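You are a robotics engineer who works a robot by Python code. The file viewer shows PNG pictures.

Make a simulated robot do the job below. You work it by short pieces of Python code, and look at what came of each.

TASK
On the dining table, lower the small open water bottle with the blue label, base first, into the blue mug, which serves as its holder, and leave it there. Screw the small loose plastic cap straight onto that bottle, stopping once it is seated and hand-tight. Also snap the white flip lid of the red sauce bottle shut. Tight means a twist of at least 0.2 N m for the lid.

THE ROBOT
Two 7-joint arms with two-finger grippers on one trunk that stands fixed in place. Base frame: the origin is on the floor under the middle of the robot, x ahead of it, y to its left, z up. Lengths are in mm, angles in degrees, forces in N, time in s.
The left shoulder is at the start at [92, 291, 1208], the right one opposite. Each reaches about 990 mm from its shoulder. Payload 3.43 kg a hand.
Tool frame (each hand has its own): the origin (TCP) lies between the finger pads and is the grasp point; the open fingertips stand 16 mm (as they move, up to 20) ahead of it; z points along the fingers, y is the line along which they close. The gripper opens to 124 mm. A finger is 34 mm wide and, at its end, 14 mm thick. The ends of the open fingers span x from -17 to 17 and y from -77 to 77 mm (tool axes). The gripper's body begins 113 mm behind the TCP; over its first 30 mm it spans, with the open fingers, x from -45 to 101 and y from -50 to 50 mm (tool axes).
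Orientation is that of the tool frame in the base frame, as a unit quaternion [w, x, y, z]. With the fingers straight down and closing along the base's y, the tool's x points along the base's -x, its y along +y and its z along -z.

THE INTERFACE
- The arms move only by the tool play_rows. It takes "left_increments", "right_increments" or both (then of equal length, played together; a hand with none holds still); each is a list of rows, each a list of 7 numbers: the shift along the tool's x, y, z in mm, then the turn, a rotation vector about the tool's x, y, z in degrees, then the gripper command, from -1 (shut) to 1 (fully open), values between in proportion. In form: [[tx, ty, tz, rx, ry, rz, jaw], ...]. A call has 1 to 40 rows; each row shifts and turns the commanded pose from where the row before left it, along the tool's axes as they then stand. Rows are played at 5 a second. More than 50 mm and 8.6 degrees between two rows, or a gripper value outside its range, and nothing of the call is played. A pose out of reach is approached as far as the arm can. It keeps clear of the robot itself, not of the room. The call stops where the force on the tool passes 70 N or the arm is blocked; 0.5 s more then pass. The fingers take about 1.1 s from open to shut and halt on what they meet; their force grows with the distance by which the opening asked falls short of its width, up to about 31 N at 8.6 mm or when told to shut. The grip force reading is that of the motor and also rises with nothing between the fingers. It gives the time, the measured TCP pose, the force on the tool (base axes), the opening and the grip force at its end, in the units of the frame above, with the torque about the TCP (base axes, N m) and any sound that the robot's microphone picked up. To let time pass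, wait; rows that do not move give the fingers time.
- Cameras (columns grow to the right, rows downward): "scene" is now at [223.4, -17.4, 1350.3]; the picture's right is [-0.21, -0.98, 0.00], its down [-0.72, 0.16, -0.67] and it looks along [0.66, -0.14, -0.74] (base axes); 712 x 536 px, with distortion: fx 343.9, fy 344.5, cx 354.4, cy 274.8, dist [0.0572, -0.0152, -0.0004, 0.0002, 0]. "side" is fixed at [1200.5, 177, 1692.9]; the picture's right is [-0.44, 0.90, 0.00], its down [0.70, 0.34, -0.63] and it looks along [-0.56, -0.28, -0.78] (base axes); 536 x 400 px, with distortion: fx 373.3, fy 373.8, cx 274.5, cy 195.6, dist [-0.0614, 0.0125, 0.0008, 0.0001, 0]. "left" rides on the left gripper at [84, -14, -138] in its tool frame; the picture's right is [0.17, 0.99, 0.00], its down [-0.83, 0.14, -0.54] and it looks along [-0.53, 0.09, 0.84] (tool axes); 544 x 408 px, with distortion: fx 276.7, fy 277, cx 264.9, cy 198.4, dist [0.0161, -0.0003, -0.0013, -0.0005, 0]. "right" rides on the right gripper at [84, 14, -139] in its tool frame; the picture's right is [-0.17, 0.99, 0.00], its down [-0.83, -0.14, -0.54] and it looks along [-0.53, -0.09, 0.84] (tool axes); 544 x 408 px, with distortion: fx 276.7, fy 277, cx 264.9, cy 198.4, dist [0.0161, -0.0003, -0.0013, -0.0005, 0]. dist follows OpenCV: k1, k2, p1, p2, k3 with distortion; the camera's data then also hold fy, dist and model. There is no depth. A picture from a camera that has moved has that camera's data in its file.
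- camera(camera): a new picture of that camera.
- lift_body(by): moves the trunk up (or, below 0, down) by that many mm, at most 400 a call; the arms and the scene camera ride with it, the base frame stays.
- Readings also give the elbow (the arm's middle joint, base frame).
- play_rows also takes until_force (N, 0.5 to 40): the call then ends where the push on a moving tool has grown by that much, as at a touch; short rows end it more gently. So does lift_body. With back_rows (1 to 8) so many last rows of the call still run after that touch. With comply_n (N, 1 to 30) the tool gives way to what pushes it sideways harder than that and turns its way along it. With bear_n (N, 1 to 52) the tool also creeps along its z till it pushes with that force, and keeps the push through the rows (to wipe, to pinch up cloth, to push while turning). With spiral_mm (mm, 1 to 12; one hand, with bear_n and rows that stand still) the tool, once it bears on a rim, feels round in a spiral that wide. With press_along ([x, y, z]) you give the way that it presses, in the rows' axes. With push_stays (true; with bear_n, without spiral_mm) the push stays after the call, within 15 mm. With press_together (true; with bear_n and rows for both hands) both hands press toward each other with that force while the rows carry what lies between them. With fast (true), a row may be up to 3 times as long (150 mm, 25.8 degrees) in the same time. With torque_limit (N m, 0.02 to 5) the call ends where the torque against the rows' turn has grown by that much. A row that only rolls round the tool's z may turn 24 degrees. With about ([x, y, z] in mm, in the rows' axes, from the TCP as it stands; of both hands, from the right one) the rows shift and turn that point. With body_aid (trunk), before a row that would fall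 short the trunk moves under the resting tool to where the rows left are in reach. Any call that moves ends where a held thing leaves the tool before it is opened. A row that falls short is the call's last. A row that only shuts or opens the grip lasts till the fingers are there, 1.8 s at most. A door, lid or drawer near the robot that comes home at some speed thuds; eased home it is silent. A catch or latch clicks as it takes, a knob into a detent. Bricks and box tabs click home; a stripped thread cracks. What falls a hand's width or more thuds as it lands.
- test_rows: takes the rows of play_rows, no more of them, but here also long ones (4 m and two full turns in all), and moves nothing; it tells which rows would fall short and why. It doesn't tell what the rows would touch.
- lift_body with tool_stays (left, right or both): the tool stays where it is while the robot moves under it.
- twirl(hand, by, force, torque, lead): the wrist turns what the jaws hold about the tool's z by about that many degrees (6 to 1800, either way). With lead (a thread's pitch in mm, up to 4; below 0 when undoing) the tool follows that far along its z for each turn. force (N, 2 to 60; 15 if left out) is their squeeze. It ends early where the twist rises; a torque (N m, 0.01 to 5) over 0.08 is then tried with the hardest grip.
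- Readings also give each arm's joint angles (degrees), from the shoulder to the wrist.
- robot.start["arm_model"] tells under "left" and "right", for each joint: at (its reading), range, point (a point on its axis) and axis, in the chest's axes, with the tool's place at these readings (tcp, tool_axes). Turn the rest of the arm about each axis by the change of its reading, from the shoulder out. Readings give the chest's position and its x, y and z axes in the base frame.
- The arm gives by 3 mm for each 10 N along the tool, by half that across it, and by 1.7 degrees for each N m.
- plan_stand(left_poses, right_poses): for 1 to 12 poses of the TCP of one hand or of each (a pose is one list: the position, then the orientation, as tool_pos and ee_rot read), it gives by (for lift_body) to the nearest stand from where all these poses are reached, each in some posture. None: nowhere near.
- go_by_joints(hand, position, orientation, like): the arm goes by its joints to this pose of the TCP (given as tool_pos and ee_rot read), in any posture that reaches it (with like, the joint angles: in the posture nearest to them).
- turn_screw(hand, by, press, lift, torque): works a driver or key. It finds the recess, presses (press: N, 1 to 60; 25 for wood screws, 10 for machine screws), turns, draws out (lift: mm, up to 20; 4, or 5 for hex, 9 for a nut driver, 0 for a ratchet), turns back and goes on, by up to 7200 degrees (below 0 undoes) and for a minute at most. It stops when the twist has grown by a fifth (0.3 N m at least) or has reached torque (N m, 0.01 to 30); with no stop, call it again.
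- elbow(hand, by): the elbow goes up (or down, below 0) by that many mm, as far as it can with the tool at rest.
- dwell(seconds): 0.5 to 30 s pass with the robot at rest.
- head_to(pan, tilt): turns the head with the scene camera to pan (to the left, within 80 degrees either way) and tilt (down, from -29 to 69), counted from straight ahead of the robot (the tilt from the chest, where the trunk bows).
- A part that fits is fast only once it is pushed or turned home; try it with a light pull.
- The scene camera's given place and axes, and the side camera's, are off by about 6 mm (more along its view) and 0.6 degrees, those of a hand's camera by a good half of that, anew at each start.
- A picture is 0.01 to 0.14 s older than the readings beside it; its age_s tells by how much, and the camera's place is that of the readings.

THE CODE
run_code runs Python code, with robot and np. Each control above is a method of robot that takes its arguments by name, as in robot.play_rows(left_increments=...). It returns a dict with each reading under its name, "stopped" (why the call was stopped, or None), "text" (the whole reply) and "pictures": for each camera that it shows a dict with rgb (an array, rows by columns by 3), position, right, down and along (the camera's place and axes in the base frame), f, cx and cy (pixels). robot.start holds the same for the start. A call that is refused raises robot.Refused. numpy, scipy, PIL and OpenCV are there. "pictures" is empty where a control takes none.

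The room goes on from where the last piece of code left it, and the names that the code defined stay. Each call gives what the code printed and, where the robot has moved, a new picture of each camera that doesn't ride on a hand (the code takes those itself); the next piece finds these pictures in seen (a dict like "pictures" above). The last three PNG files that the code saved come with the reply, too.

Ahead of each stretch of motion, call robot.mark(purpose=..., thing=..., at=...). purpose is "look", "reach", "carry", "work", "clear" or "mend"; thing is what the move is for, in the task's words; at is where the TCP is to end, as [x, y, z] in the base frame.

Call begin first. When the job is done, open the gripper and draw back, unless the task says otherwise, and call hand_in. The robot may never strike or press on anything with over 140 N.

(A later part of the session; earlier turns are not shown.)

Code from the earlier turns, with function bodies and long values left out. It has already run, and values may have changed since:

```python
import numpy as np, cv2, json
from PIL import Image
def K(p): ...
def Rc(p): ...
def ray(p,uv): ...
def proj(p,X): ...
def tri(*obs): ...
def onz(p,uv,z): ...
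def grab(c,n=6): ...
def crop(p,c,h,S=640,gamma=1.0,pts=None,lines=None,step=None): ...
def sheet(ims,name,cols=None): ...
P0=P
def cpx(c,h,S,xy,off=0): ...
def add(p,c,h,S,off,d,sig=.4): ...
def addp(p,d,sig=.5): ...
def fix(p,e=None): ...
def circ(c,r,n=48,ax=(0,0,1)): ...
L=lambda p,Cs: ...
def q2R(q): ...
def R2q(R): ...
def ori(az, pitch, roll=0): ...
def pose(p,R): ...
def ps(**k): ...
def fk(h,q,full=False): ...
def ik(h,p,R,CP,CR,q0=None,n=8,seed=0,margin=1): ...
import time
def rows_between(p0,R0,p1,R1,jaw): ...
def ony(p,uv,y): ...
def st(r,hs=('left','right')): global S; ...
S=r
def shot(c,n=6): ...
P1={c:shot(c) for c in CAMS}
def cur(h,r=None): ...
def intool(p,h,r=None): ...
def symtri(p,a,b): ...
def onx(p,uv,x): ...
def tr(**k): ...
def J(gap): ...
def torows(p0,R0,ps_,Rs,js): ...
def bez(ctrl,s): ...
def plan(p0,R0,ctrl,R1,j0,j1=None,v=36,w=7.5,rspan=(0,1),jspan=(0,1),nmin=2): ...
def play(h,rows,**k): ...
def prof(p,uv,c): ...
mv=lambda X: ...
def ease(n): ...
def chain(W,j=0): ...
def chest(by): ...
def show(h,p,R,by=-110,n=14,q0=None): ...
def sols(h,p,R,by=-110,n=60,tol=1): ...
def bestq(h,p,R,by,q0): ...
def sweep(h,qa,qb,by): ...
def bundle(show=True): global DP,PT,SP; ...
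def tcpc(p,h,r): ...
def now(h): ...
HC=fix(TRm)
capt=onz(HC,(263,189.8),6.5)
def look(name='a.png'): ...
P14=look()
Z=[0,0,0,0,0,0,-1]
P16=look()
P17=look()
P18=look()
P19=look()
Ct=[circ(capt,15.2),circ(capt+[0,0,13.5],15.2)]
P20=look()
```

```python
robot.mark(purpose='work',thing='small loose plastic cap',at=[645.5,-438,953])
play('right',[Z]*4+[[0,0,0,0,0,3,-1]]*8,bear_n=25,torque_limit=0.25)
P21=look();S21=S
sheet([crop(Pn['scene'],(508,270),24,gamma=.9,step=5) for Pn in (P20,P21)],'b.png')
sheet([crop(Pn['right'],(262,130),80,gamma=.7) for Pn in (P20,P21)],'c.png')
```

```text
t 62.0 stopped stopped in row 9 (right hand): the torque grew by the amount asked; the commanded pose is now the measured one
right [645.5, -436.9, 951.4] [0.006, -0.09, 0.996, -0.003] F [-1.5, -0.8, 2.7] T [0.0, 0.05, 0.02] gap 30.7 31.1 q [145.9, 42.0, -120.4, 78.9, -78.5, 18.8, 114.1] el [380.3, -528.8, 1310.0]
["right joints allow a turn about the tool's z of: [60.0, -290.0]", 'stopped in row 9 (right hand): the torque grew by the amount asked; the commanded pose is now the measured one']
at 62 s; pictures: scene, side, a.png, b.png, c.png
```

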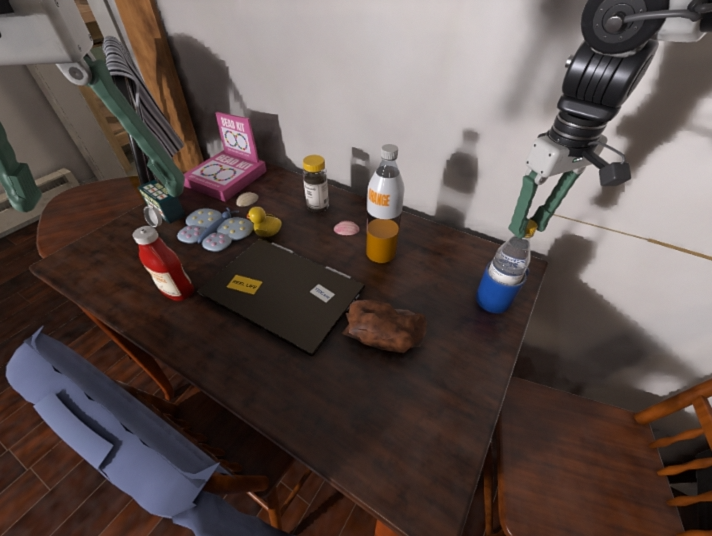

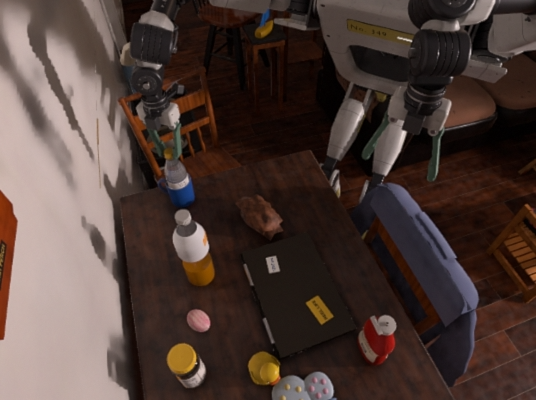

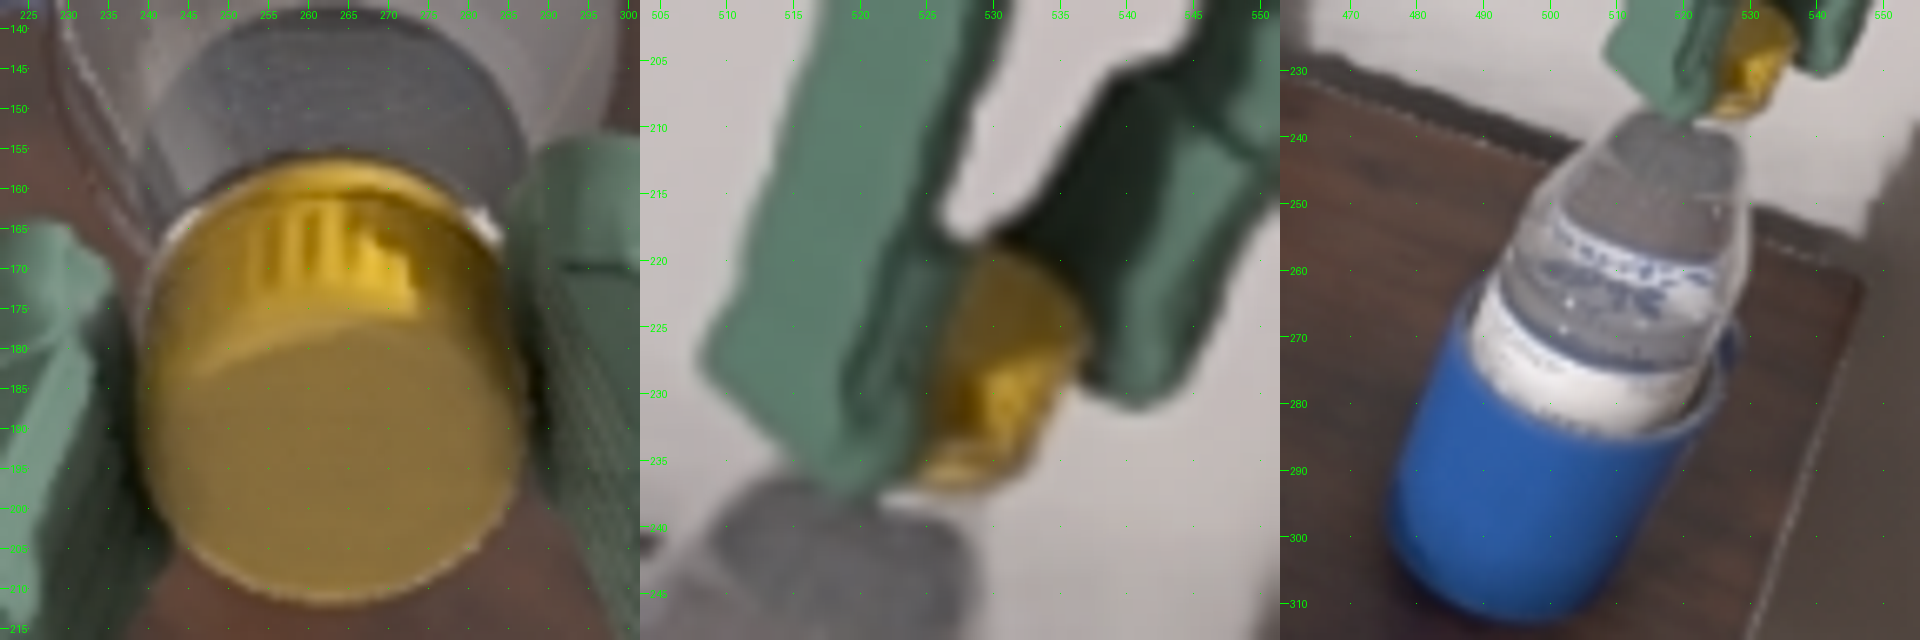

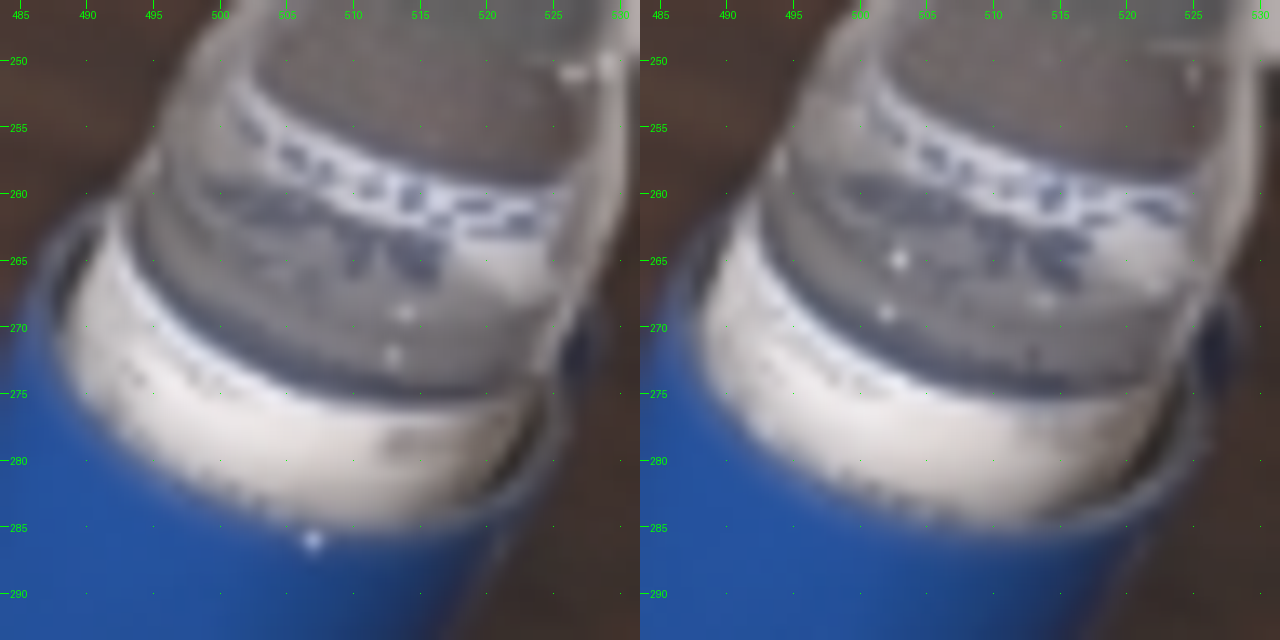

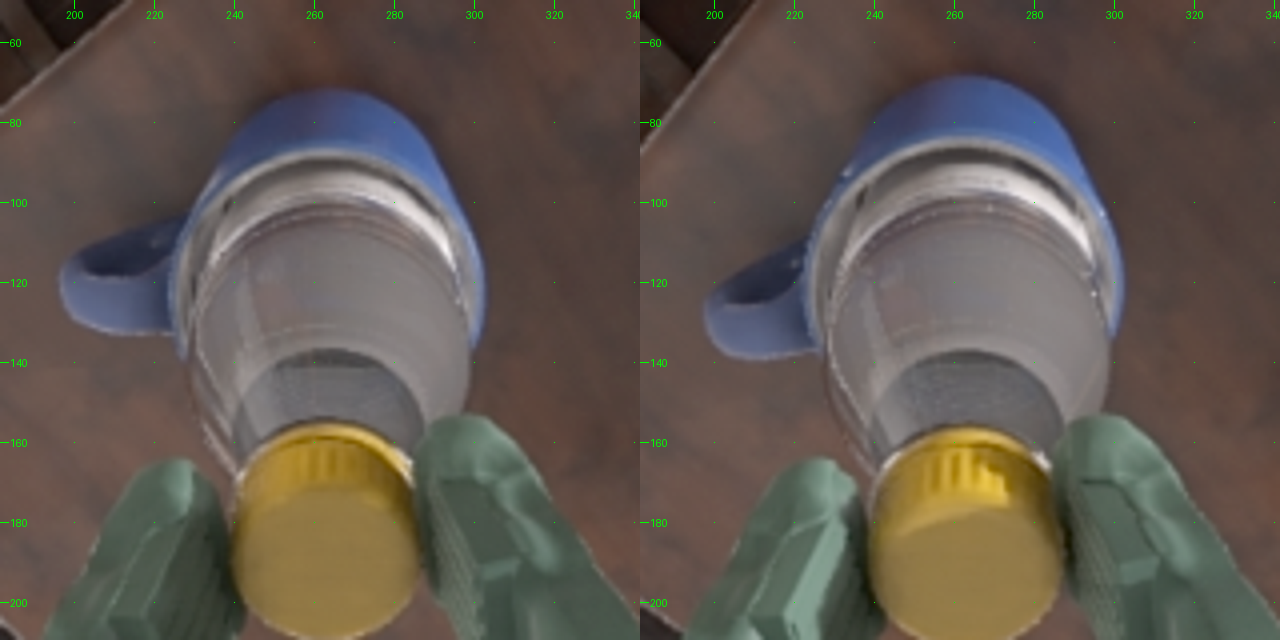

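```python
pr,Rr=cur('right')
az=np.degrees(np.arctan2(-Rr[1,0],-Rr[0,0]));print(az)
p0=np.array([645.3,-437.0,951.6]);p1=np.array([645.3,-438.0,959.5])
ps_=[p0,p0*.6+p1*.4,p1,p1];Rs=[Rr,ori(az+5,90),ori(az+12,90),ori(az+12,90)]
play('right',torows(p0,Rr,ps_,Rs,[J(41)]*4))
P22=look();S22=S
Ct=[circ(capt+[0,0,5.5],15.2),circ(capt+[0,0,19],15.2)]
sheet([crop(P22['right'],(262,180),40,gamma=.8,lines=L(HC,Ct),step=5)],'b.png')
```

```text
10.328919956120423
t 63.2 stopped None
right [646.2, -439.4, 957.4] [0.0, -0.194, 0.981, 0.002] F [0.6, 0.3, 0.1] T [0.0, 0.01, 0.03] gap 40.4 0.2 q [148.7, 40.6, -125.5, 78.6, -76.1, 22.6, 102.3] el [378.2, -521.8, 1324.8]
["right joints allow a turn about the tool's z of: [70.0, -280.0]"]
at 63 s; pictures: scene, side, a.png, b.png
```

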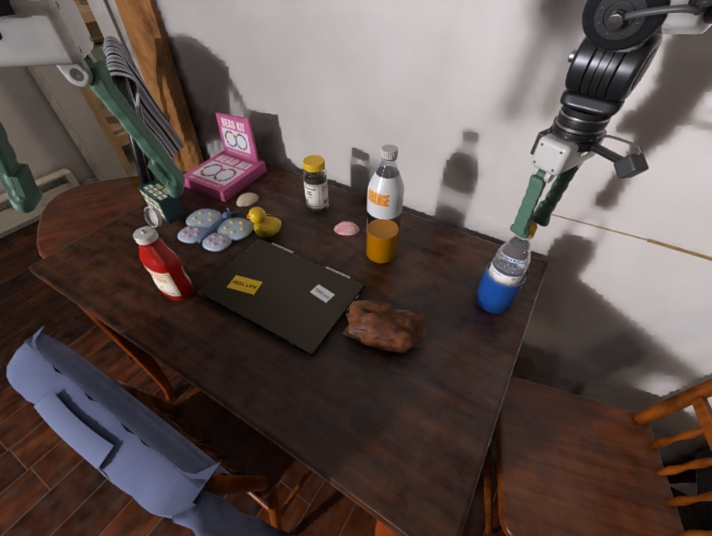

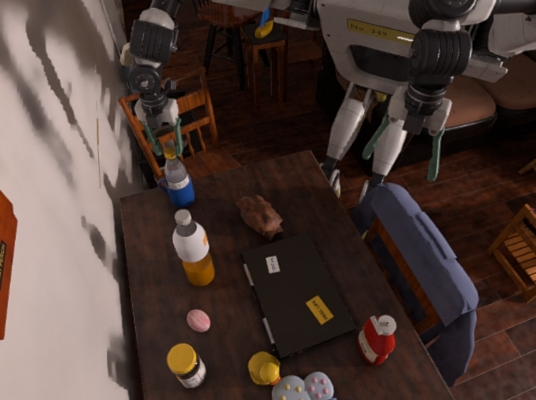

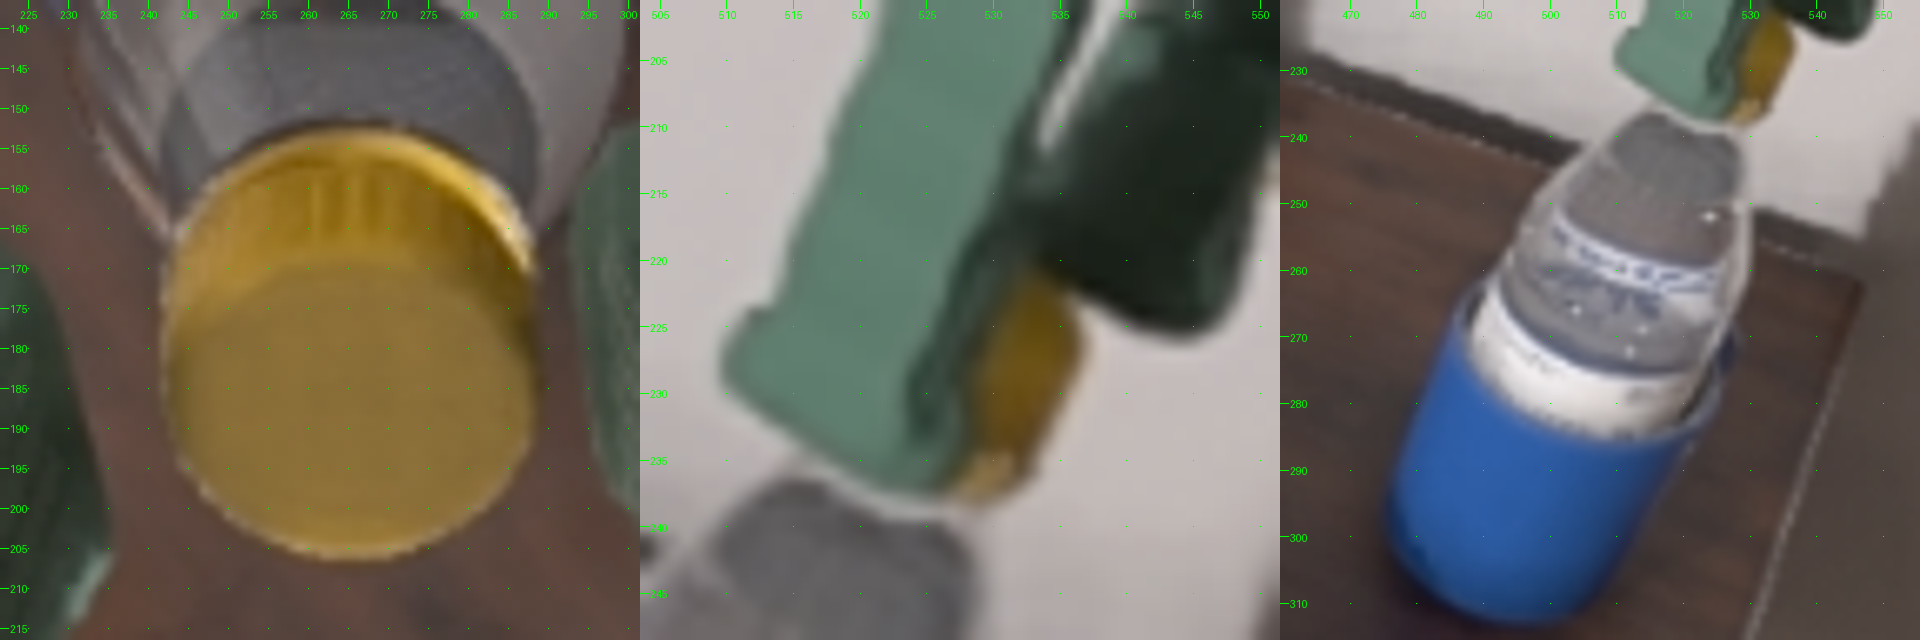

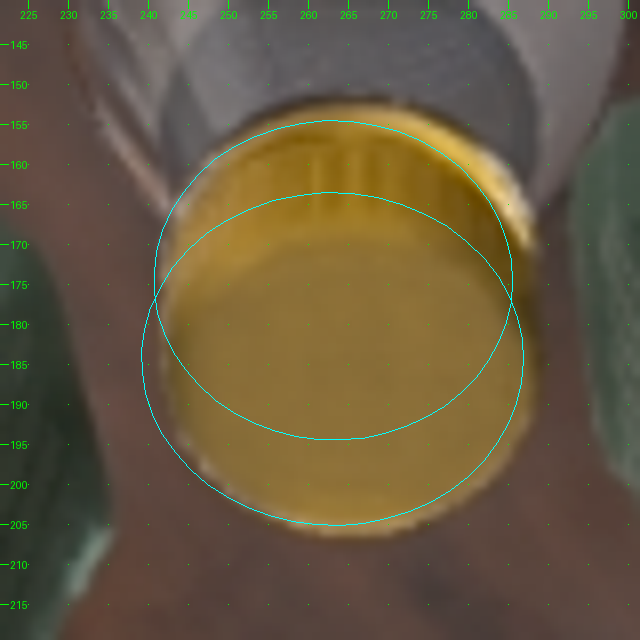

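```python
play('right',[[0,1.3,-1.5,0,0,0,J(41)],Z])
if S['right_finger_gap']>29:
    P23={c:shot(c) for c in('right','scene')}
    play('right',[Z]*4+[[0,0,0,0,0,4,-1]]*6,bear_n=29,torque_limit=0.33)
P24=look();S24=S
sheet([crop(Pn['scene'],(508,270),24,gamma=.9,step=5) for Pn in (P23,P24)],'b.png')
sheet([crop(Pn['right'],(262,140),80,gamma=.7) for Pn in (P23,P24)],'c.png')
```

```text
t 64.0 stopped None
right [646.7, -438.7, 961.1] [0.0, -0.194, 0.981, 0.002] F [0.1, -0.3, 0.1] T [0.03, -0.03, 0.02] gap 31.2 30.9 q [148.8, 40.6, -125.3, 78.8, -76.4, 22.6, 102.5] el [378.1, -523.2, 1324.7]
["right joints allow a turn about the tool's z of: [70.0, -280.0]"]
t 65.9 stopped stopped in row 7 (right hand): the torque grew by the amount asked; the commanded pose is now the measured one
right [647.4, -437.1, 959.3] [0.001, -0.15, 0.989, 0.001] F [-1.2, -0.2, 2.4] T [0.06, 0.08, 0.03] gap 31.2 31.1 q [147.9, 40.7, -123.5, 78.1, -77.5, 21.8, 107.0] el [381.3, -521.7, 1323.5]
["right joints allow a turn about the tool's z of: [60.0, -280.0]", 'stopped in row 7 (right hand): the torque grew by the amount asked; the commanded pose is now the measured one']
at 66 s; pictures: scene, side, a.png, b.png, c.png
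```

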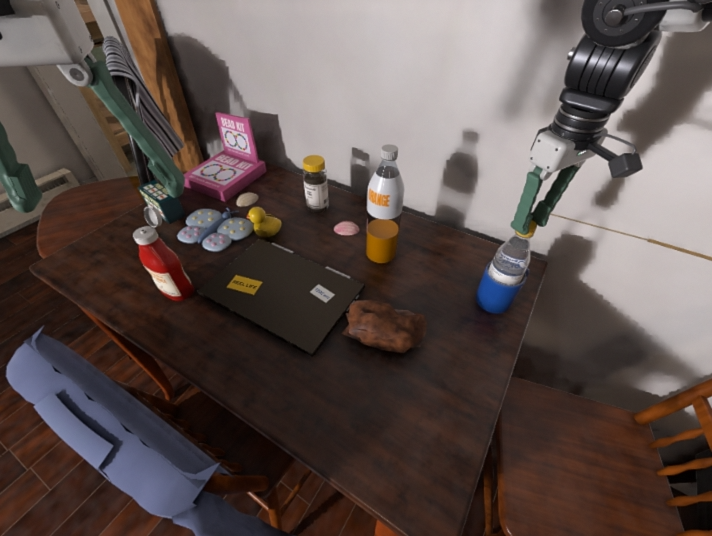

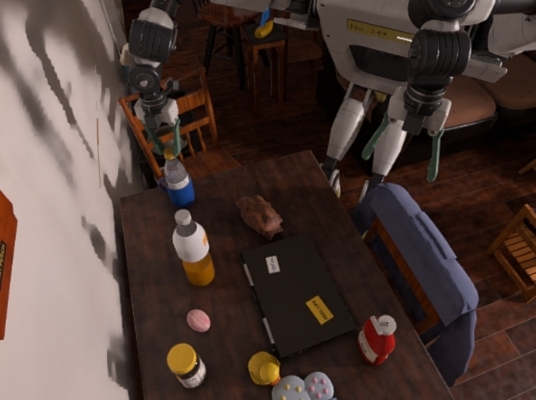

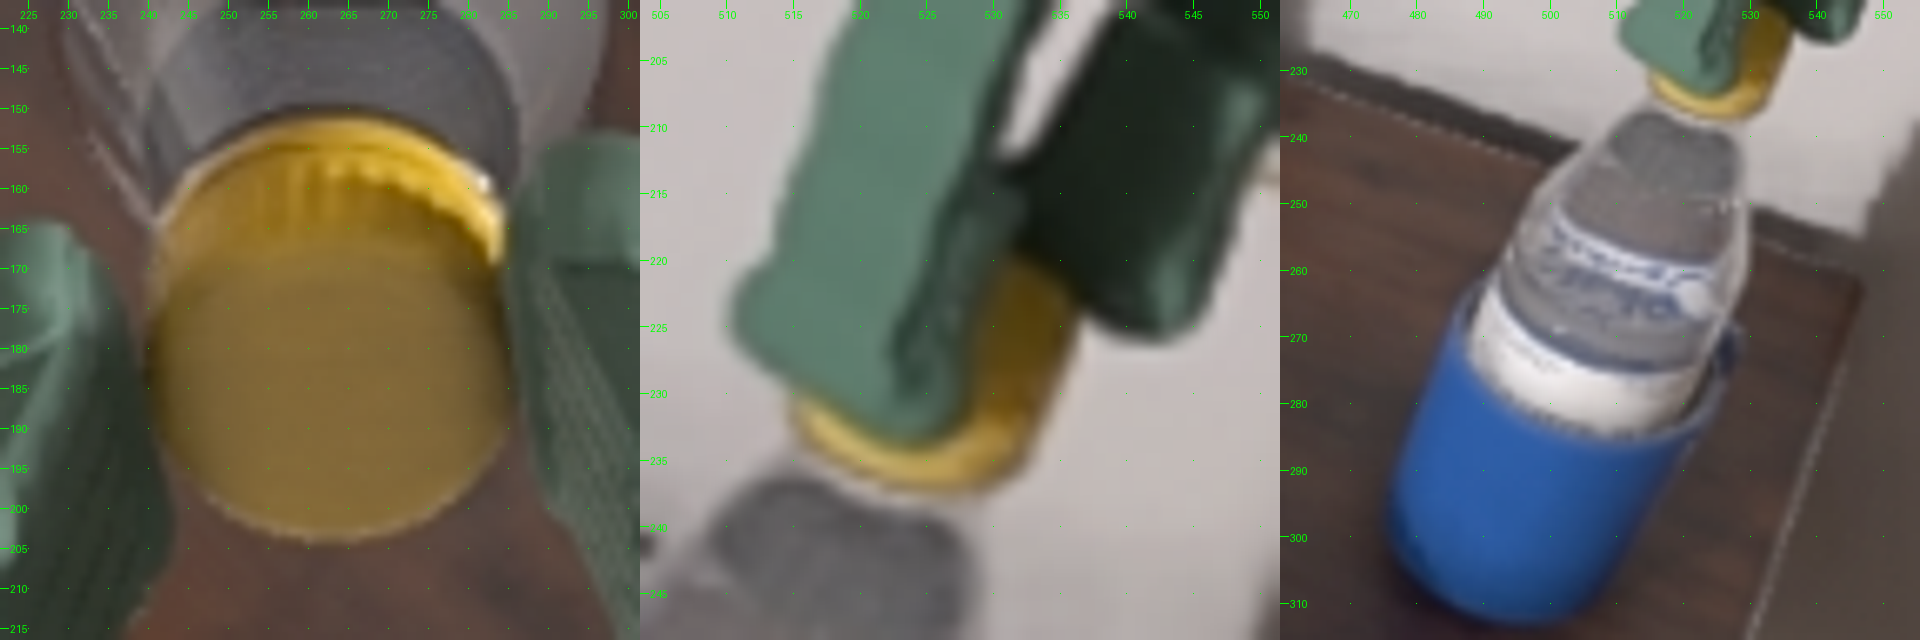

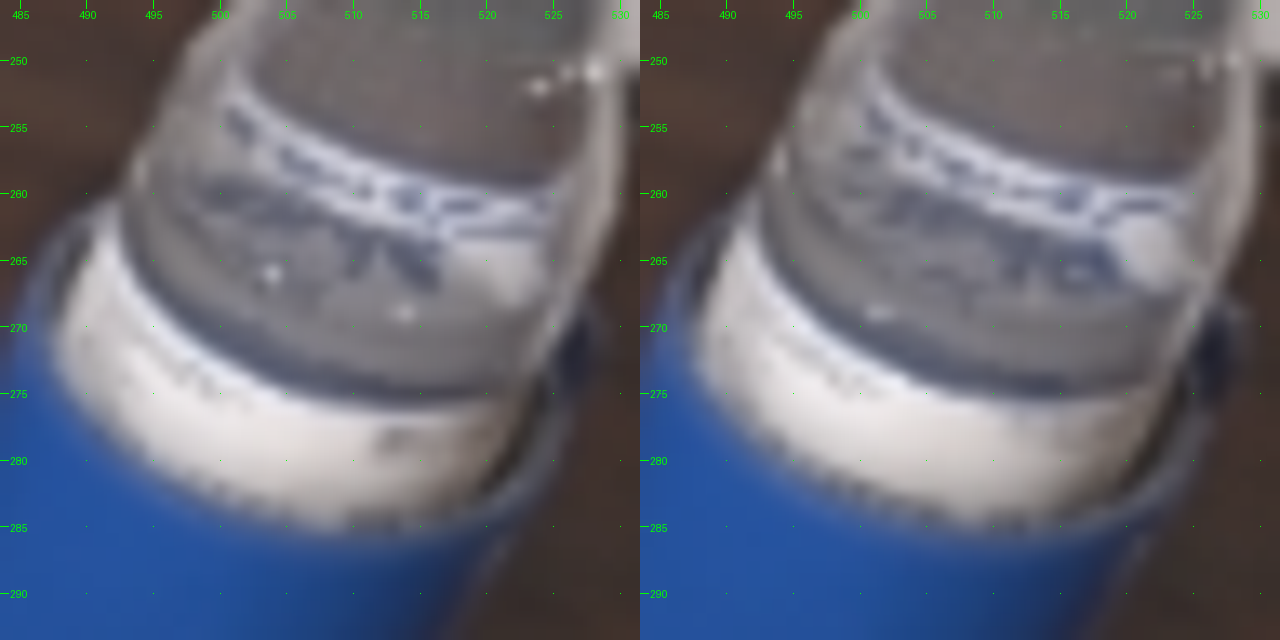

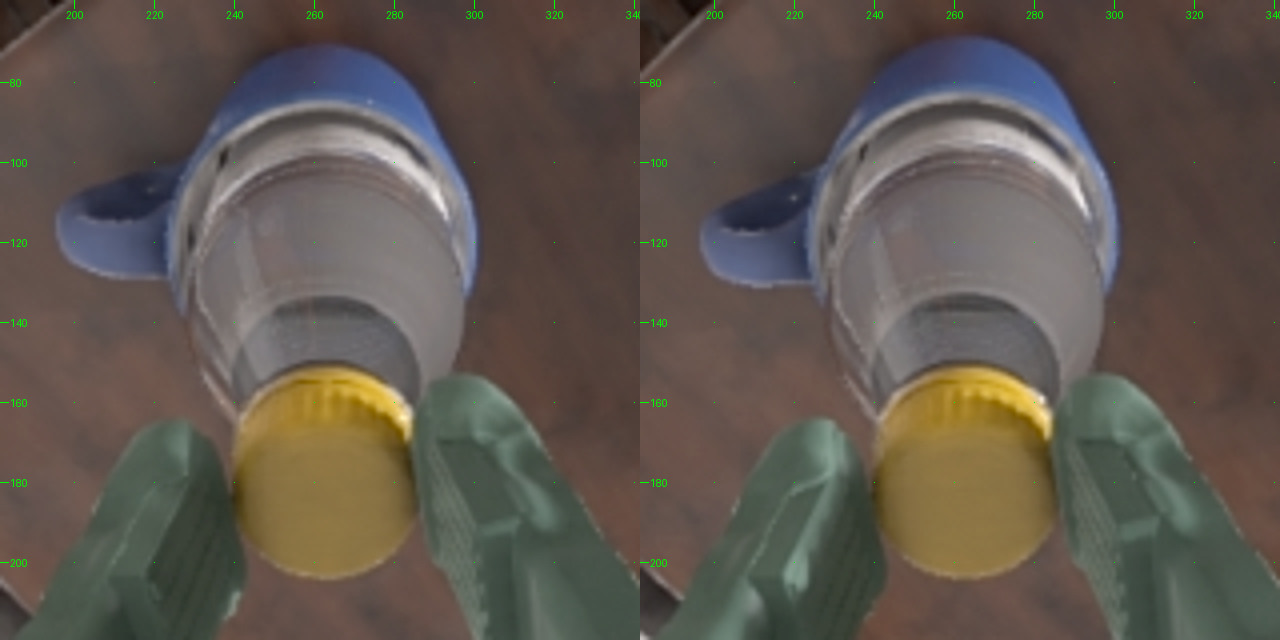

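```python
def unwrap(p,c,r,z0,z1,a0,a1,R=np.eye(3),k=6):
    A,Zz=np.meshgrid(np.radians(np.arange(a0,a1,1/k)),np.arange(z0,z1,np.sign(z1-z0)*1/k))
    X=np.stack([c[0]+r*np.cos(A),c[1]+r*np.sin(A),Zz],-1).reshape(-1,3)
    uv=proj(p,X).reshape(*A.shape,2).astype(np.float32);return cv2.remap(p['rgb'],uv[...,0],uv[...,1],cv2.INTER_CUBIC)
def stretch(a):
    g=a.astype(float).mean(2);lo,hi=np.percentile(g,[2,98]);return np.clip((g-lo)/(hi-lo)*255,0,255).astype(np.uint8)
ims=[]
for Pn in (P20,P21,P22,P23,P24):
    q=dict(fix(P24['scene']));q['rgb']=Pn['scene']['rgb']
    ims.append(np.hstack([stretch(unwrap(q,[646,-436.5],32,842,816,90,190)),stretch(unwrap(q,[646,-436.5],32,842,816,-100,0))]))
Image.fromarray(np.vstack(ims)).save('a.png')
ims=[]
for Pn in (P23,P24):
    q=dict(HC);q['rgb']=Pn['right']['rgb']
    ims.append(stretch(unwrap(q,capt,15.2,13,31,-60,60,k=10)))
for Pn in (P23,P24):
    q=dict(HC);q['rgb']=Pn['right']['rgb']
    ims.append(cv2.resize(stretch(unwrap(q,capt,32,105,185,-60,60,k=10)),(1200,240)))
Image.fromarray(np.vstack(ims)).save('b.png')
```

```text
at 66 s; pictures: a.png, b.png
```

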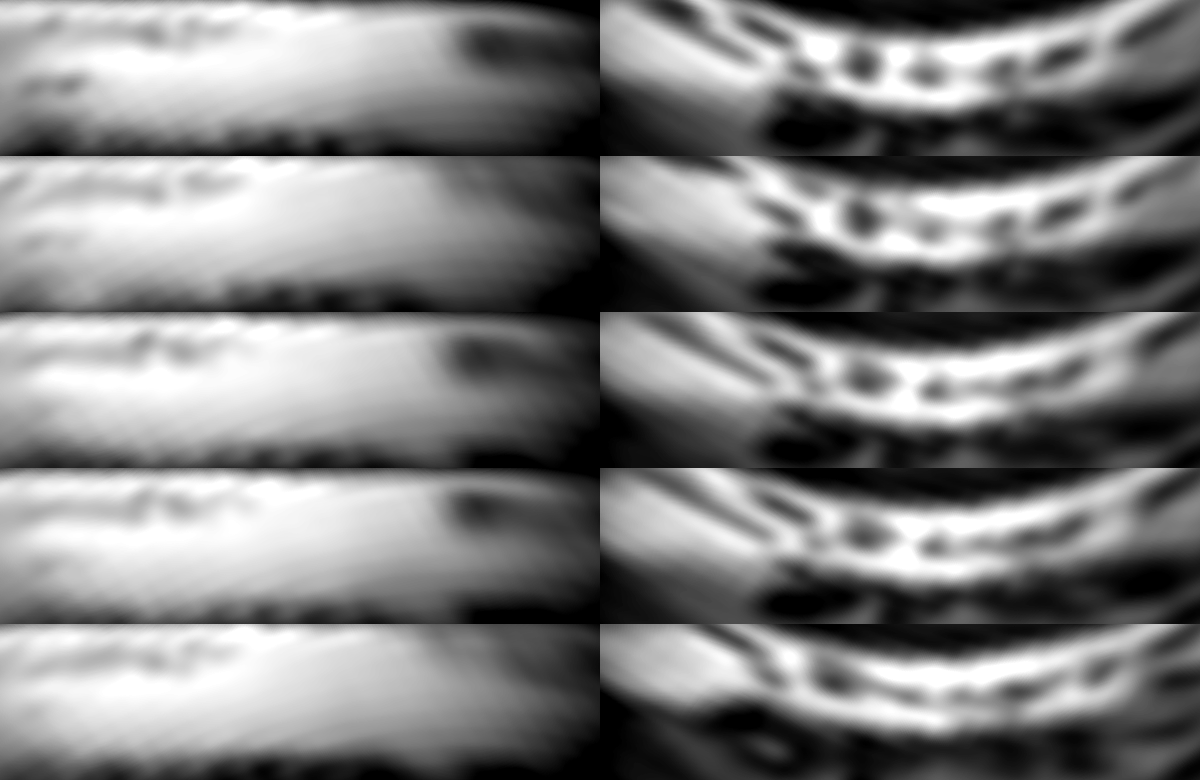

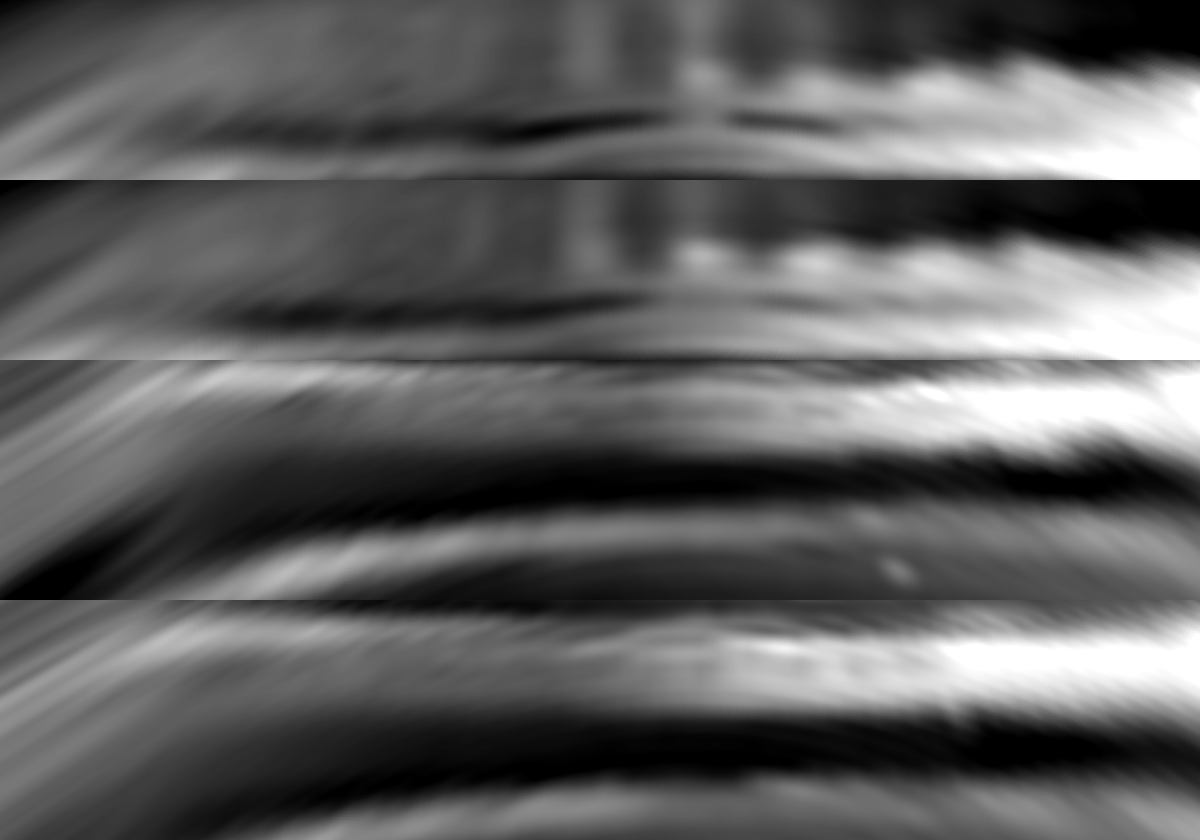

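```python
h0=onz(fix(P1['right']),(186,178),800);h1=onz(fix(P24['right']),(197.5,122),800)
for h,c in ((h0,[645.7,-437.7]),(h1,[646,-437.5])): print(h,np.degrees(np.arctan2(h[1]-c[1],h[0]-c[0])))
play('right',[Z]*4+[[0,0,0,0,0,4.5,-1]]*2,bear_n=29,torque_limit=0.7)
P25=look();S25=S
ims=[]
for Pn in (P23,P24,P25):
    q=dict(fix(P24['scene']));q['rgb']=Pn['scene']['rgb']
    ims.append(np.hstack([stretch(unwrap(q,[646,-436.5],32,842,816,90,190)),stretch(unwrap(q,[646,-436.5],32,842,816,-100,0))]))
for Pn in (P24,P25):
    q=dict(HC);q['rgb']=Pn['right']['rgb']
    ims.append(stretch(unwrap(q,capt,15.2,13,31,-60,60,k=10)))
Image.fromarray(np.vstack(ims)).save('b.png')
sheet([crop(Pn['right'],(262,140),80,gamma=.7) for Pn in (P24,P25)],'c.png')
```

```text
[ 664.7 -504.1  800. ] -74.03181341630419
[ 660.3 -506.1  800. ] -78.2250406239193
t 67.4 stopped None
right [647.2, -434.5, 960.8] [0.004, -0.077, 0.997, 0.001] F [-3.0, -1.6, 29.0] T [0.02, 0.16, 0.36] gap 31.2 30.6 q [146.6, 40.9, -121.5, 77.3, -78.5, 20.8, 114.7] el [381.8, -519.5, 1318.1]
["right joints allow a turn about the tool's z of: [50.0, -290.0]"]
at 67 s; pictures: scene, side, a.png, b.png, c.png
```

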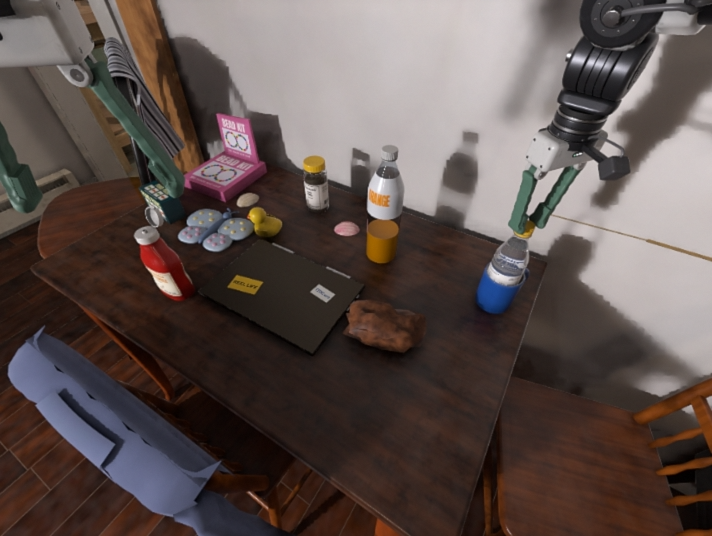

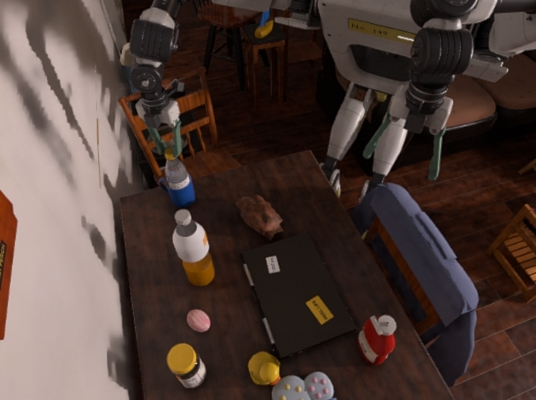

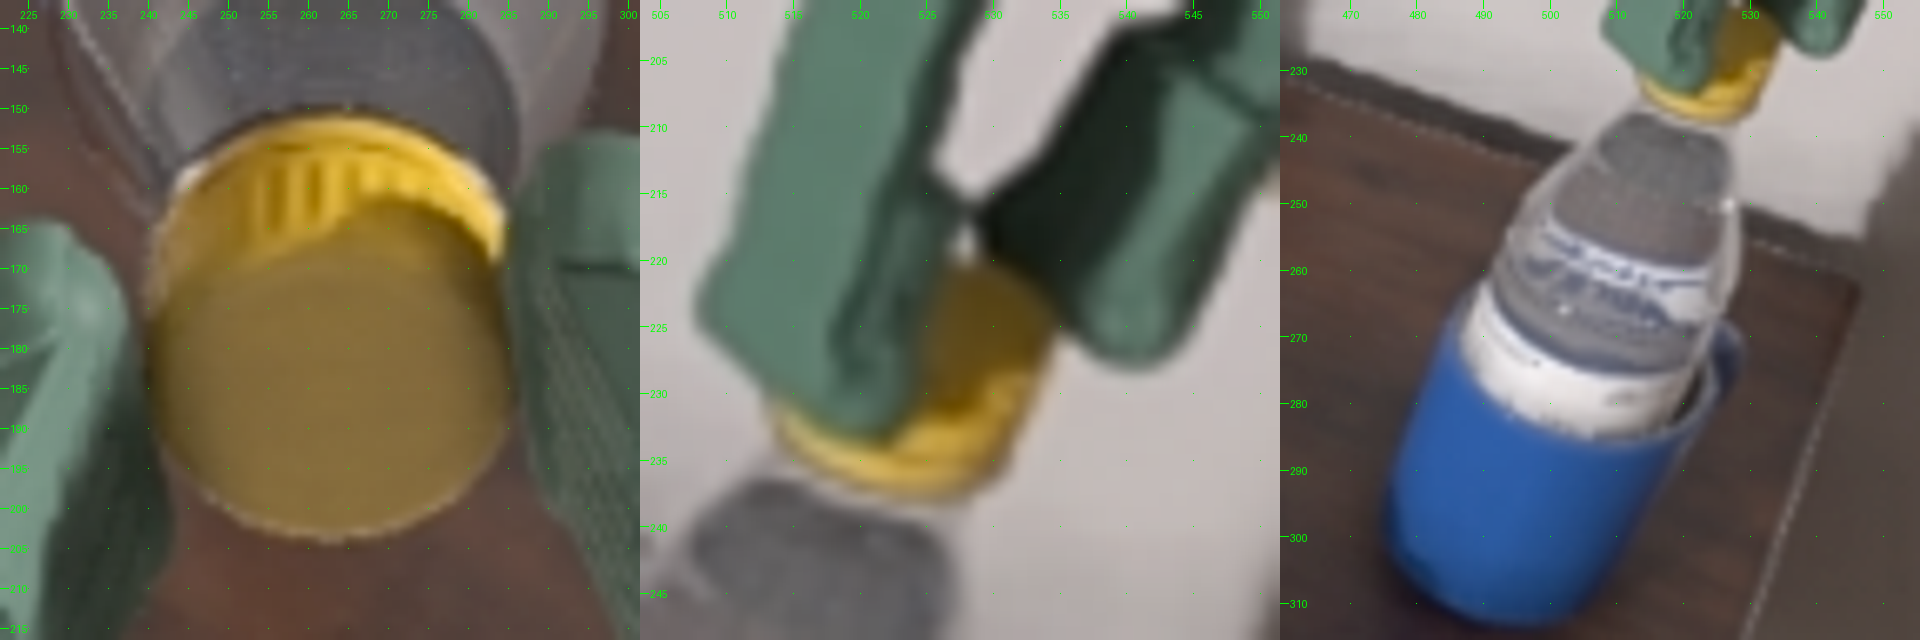

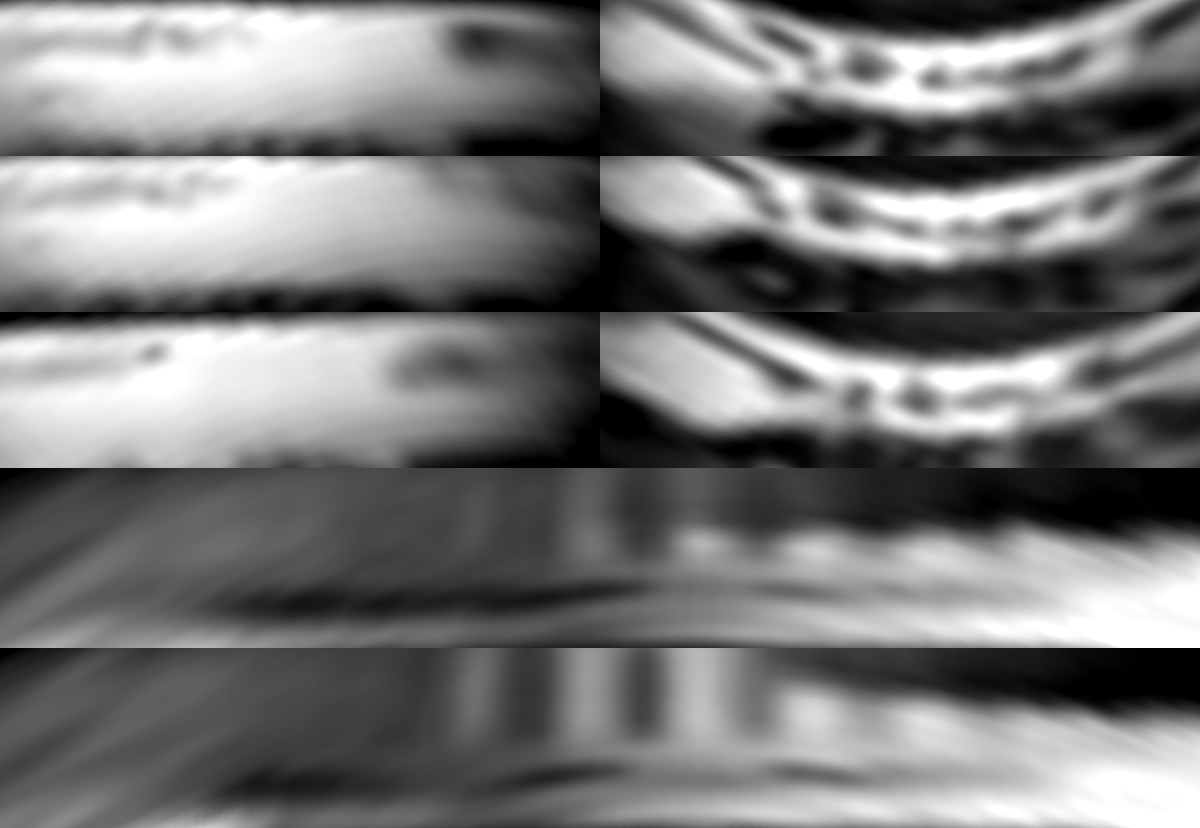

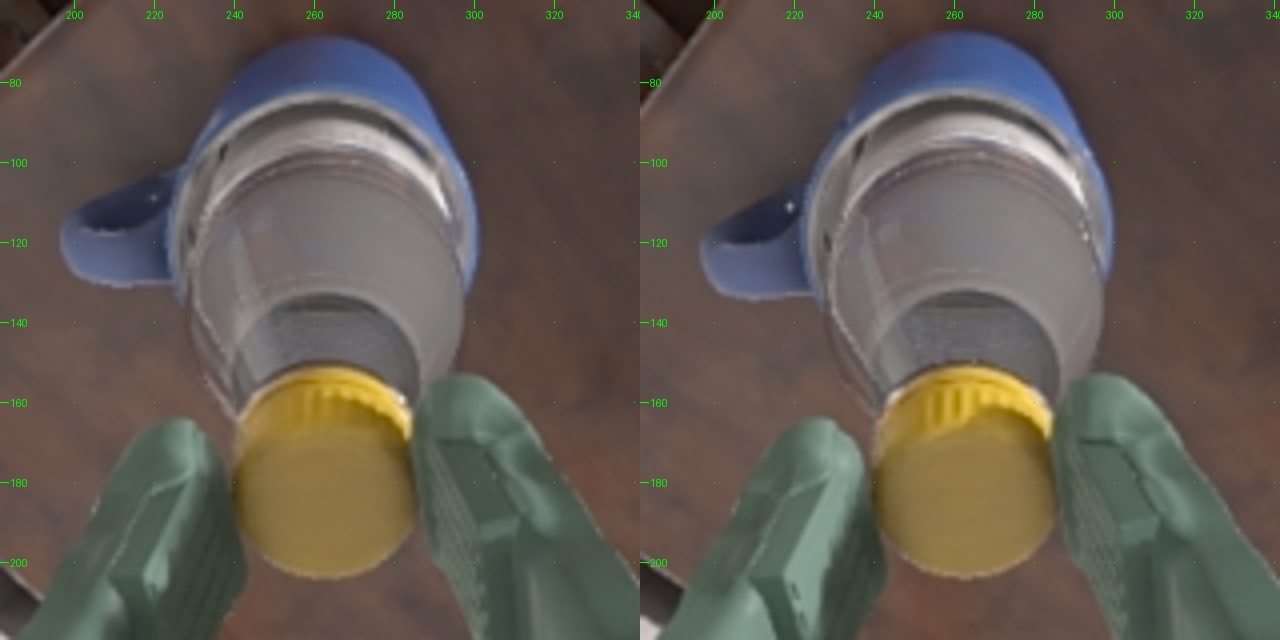

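```python
h2=onz(fix(P25['right']),(197.5,124),800);print(np.degrees(np.arctan2(h2[1]+436.5,h2[0]-646)))
print('top centre',tri((fix(P0['scene']),(143.7,232.2)),(fix(P0['side']),(386.5,324.7)),(fix(P0['left']),(297.3,238.3)),(fix(P1['left']),(304.8,288)),(fix(P1['scene']),(110.5,192))))
print('lid rim centre',tri((fix(P0['scene']),(151.5,216.5)),(fix(P0['left']),(286,253.3)),(fix(P1['left']),(291.3,307)),(fix(P1['scene']),(118.5,174))))
def lidmodel(c,haz,th,r=19,t=10):
    c=np.array(c,float);h=np.array([np.cos(np.radians(haz)),np.sin(np.radians(haz)),0]);z=np.array([0,0,1.]);th=np.radians(th)
    H=c+r*h;u=-h*np.cos(th)+z*np.sin(th);n=h*np.sin(th)+z*np.cos(th)
    return [circ(c,r),circ(c-[0,0,17],r),circ(H+r*u,r,ax=n),circ(H+r*u+t*n,r,ax=n)]
KC=np.array([835.5,269.8,896.5]);Cs=lidmodel(KC,-42,115)+[circ([*KC[:2],722],20)]
sheet([crop(p,c,h_,gamma=.8,lines=L(p,Cs)) for p,c,h_ in ((fix(P1['left']),(298,298),32),(fix(P1['scene']),(114,183),28),(fix(P0['side']),(378,338),30))],'a.png')
t0=time.time()
for by in (0,-110,-200):
  for az,pit in ((47,20),(47,35),(47,50),(30,35),(30,50),(30,65),(10,35),(10,50)):
    x,e=bestq('left',[868,243,932],ori(az,pit),by,[120,10,-110,60,-50,0,120])
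    print(by,az,pit,x,e)
print(time.time()-t0)
```

```text
-84.08542104138647
top centre (array([836.4, 270. , 896.3]), [0.1, 0.4, 1.1, 0.7, 1.0])
lid rim centre (array([854.7, 251.2, 918. ]), [1.0, 0.8, 1.0, 0.9])
0 47 20 [106.   4. -79.  48. -45. -88. 139.  27.] 0.0
0 47 35 [104.   5. -59.  48. -47. -87. 127.  28.] 0.0
0 47 50 [ 124.  -15. -140.   13.  -70.    9.  174.    7.] 0.0
0 30 35 [100.  16. -61.  67. -47. -78. 119.  37.] 0.0
0 30 50 [ 134.    4. -125.   53.  -62.  -11.  172.   22.] 0.0
0 30 65 [ 129.   -5. -129.   22.  -66.   17.  155.   18.] 0.0
0 10 35 [ 125.   25. -108.   78.  -45.  -43.  143.   39.] 0.0
0 10 50 [ 133.   18. -116.   67.  -53.  -17.  149.   31.] 0.0
-110 47 20 [ 143.  -14. -143.   51.  -80.  -19.  203.    4.] 0.0
-110 47 35 [ 147.  -10. -139.   50.  -76.   -6.  195.    8.] 0.0
-110 47 50 [ 147.   -8. -137.   39.  -74.   10.  183.   10.] 0.0
-110 30 35 [ 151.    5. -130.   73.  -67.  -21.  188.   17.] 0.0
-110 30 50 [ 152.    5. -129.   62.  -66.   -2.  176.   18.] 0.0
-110 30 65 [ 149.   -0. -132.   39.  -69.   22.  162.   15.] 0.0
-110 10 35 [ 143.   26. -109.   86.  -57.  -36.  155.   27.] 0.0
-110 10 50 [ 148.   20. -113.   73.  -62.  -13.  152.   22.] 0.0
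-200 47 20 [ 159.  -13. -144.   60.  -81.  -11.  204.    3.] 0.0
-200 47 35 [ 161.   -9. -140.   56.  -77.    1.  194.    7.] 0.0
-200 47 50 [ 160.   -8. -140.   43.  -77.   18.  182.    7.] 0.0
-200 30 35 [ 161.    8. -122.   75.  -75.  -20.  184.    9.] 0.0
-200 30 50 [ 161.    7. -120.   61.  -75.   -2.  171.    9.] 0.0
-200 30 65 [ 160.   -2. -135.   37.  -74.   30.  158.   10.] 0.0
-200 10 35 [ 154.   27. -103.   88.  -68.  -32.  157.   16.] 0.0
-200 10 50 [ 157.   21. -106.   72.  -71.  -10.  150.   13.] 0.0
0.8717753887176514
at 67 s; pictures: a.png
```

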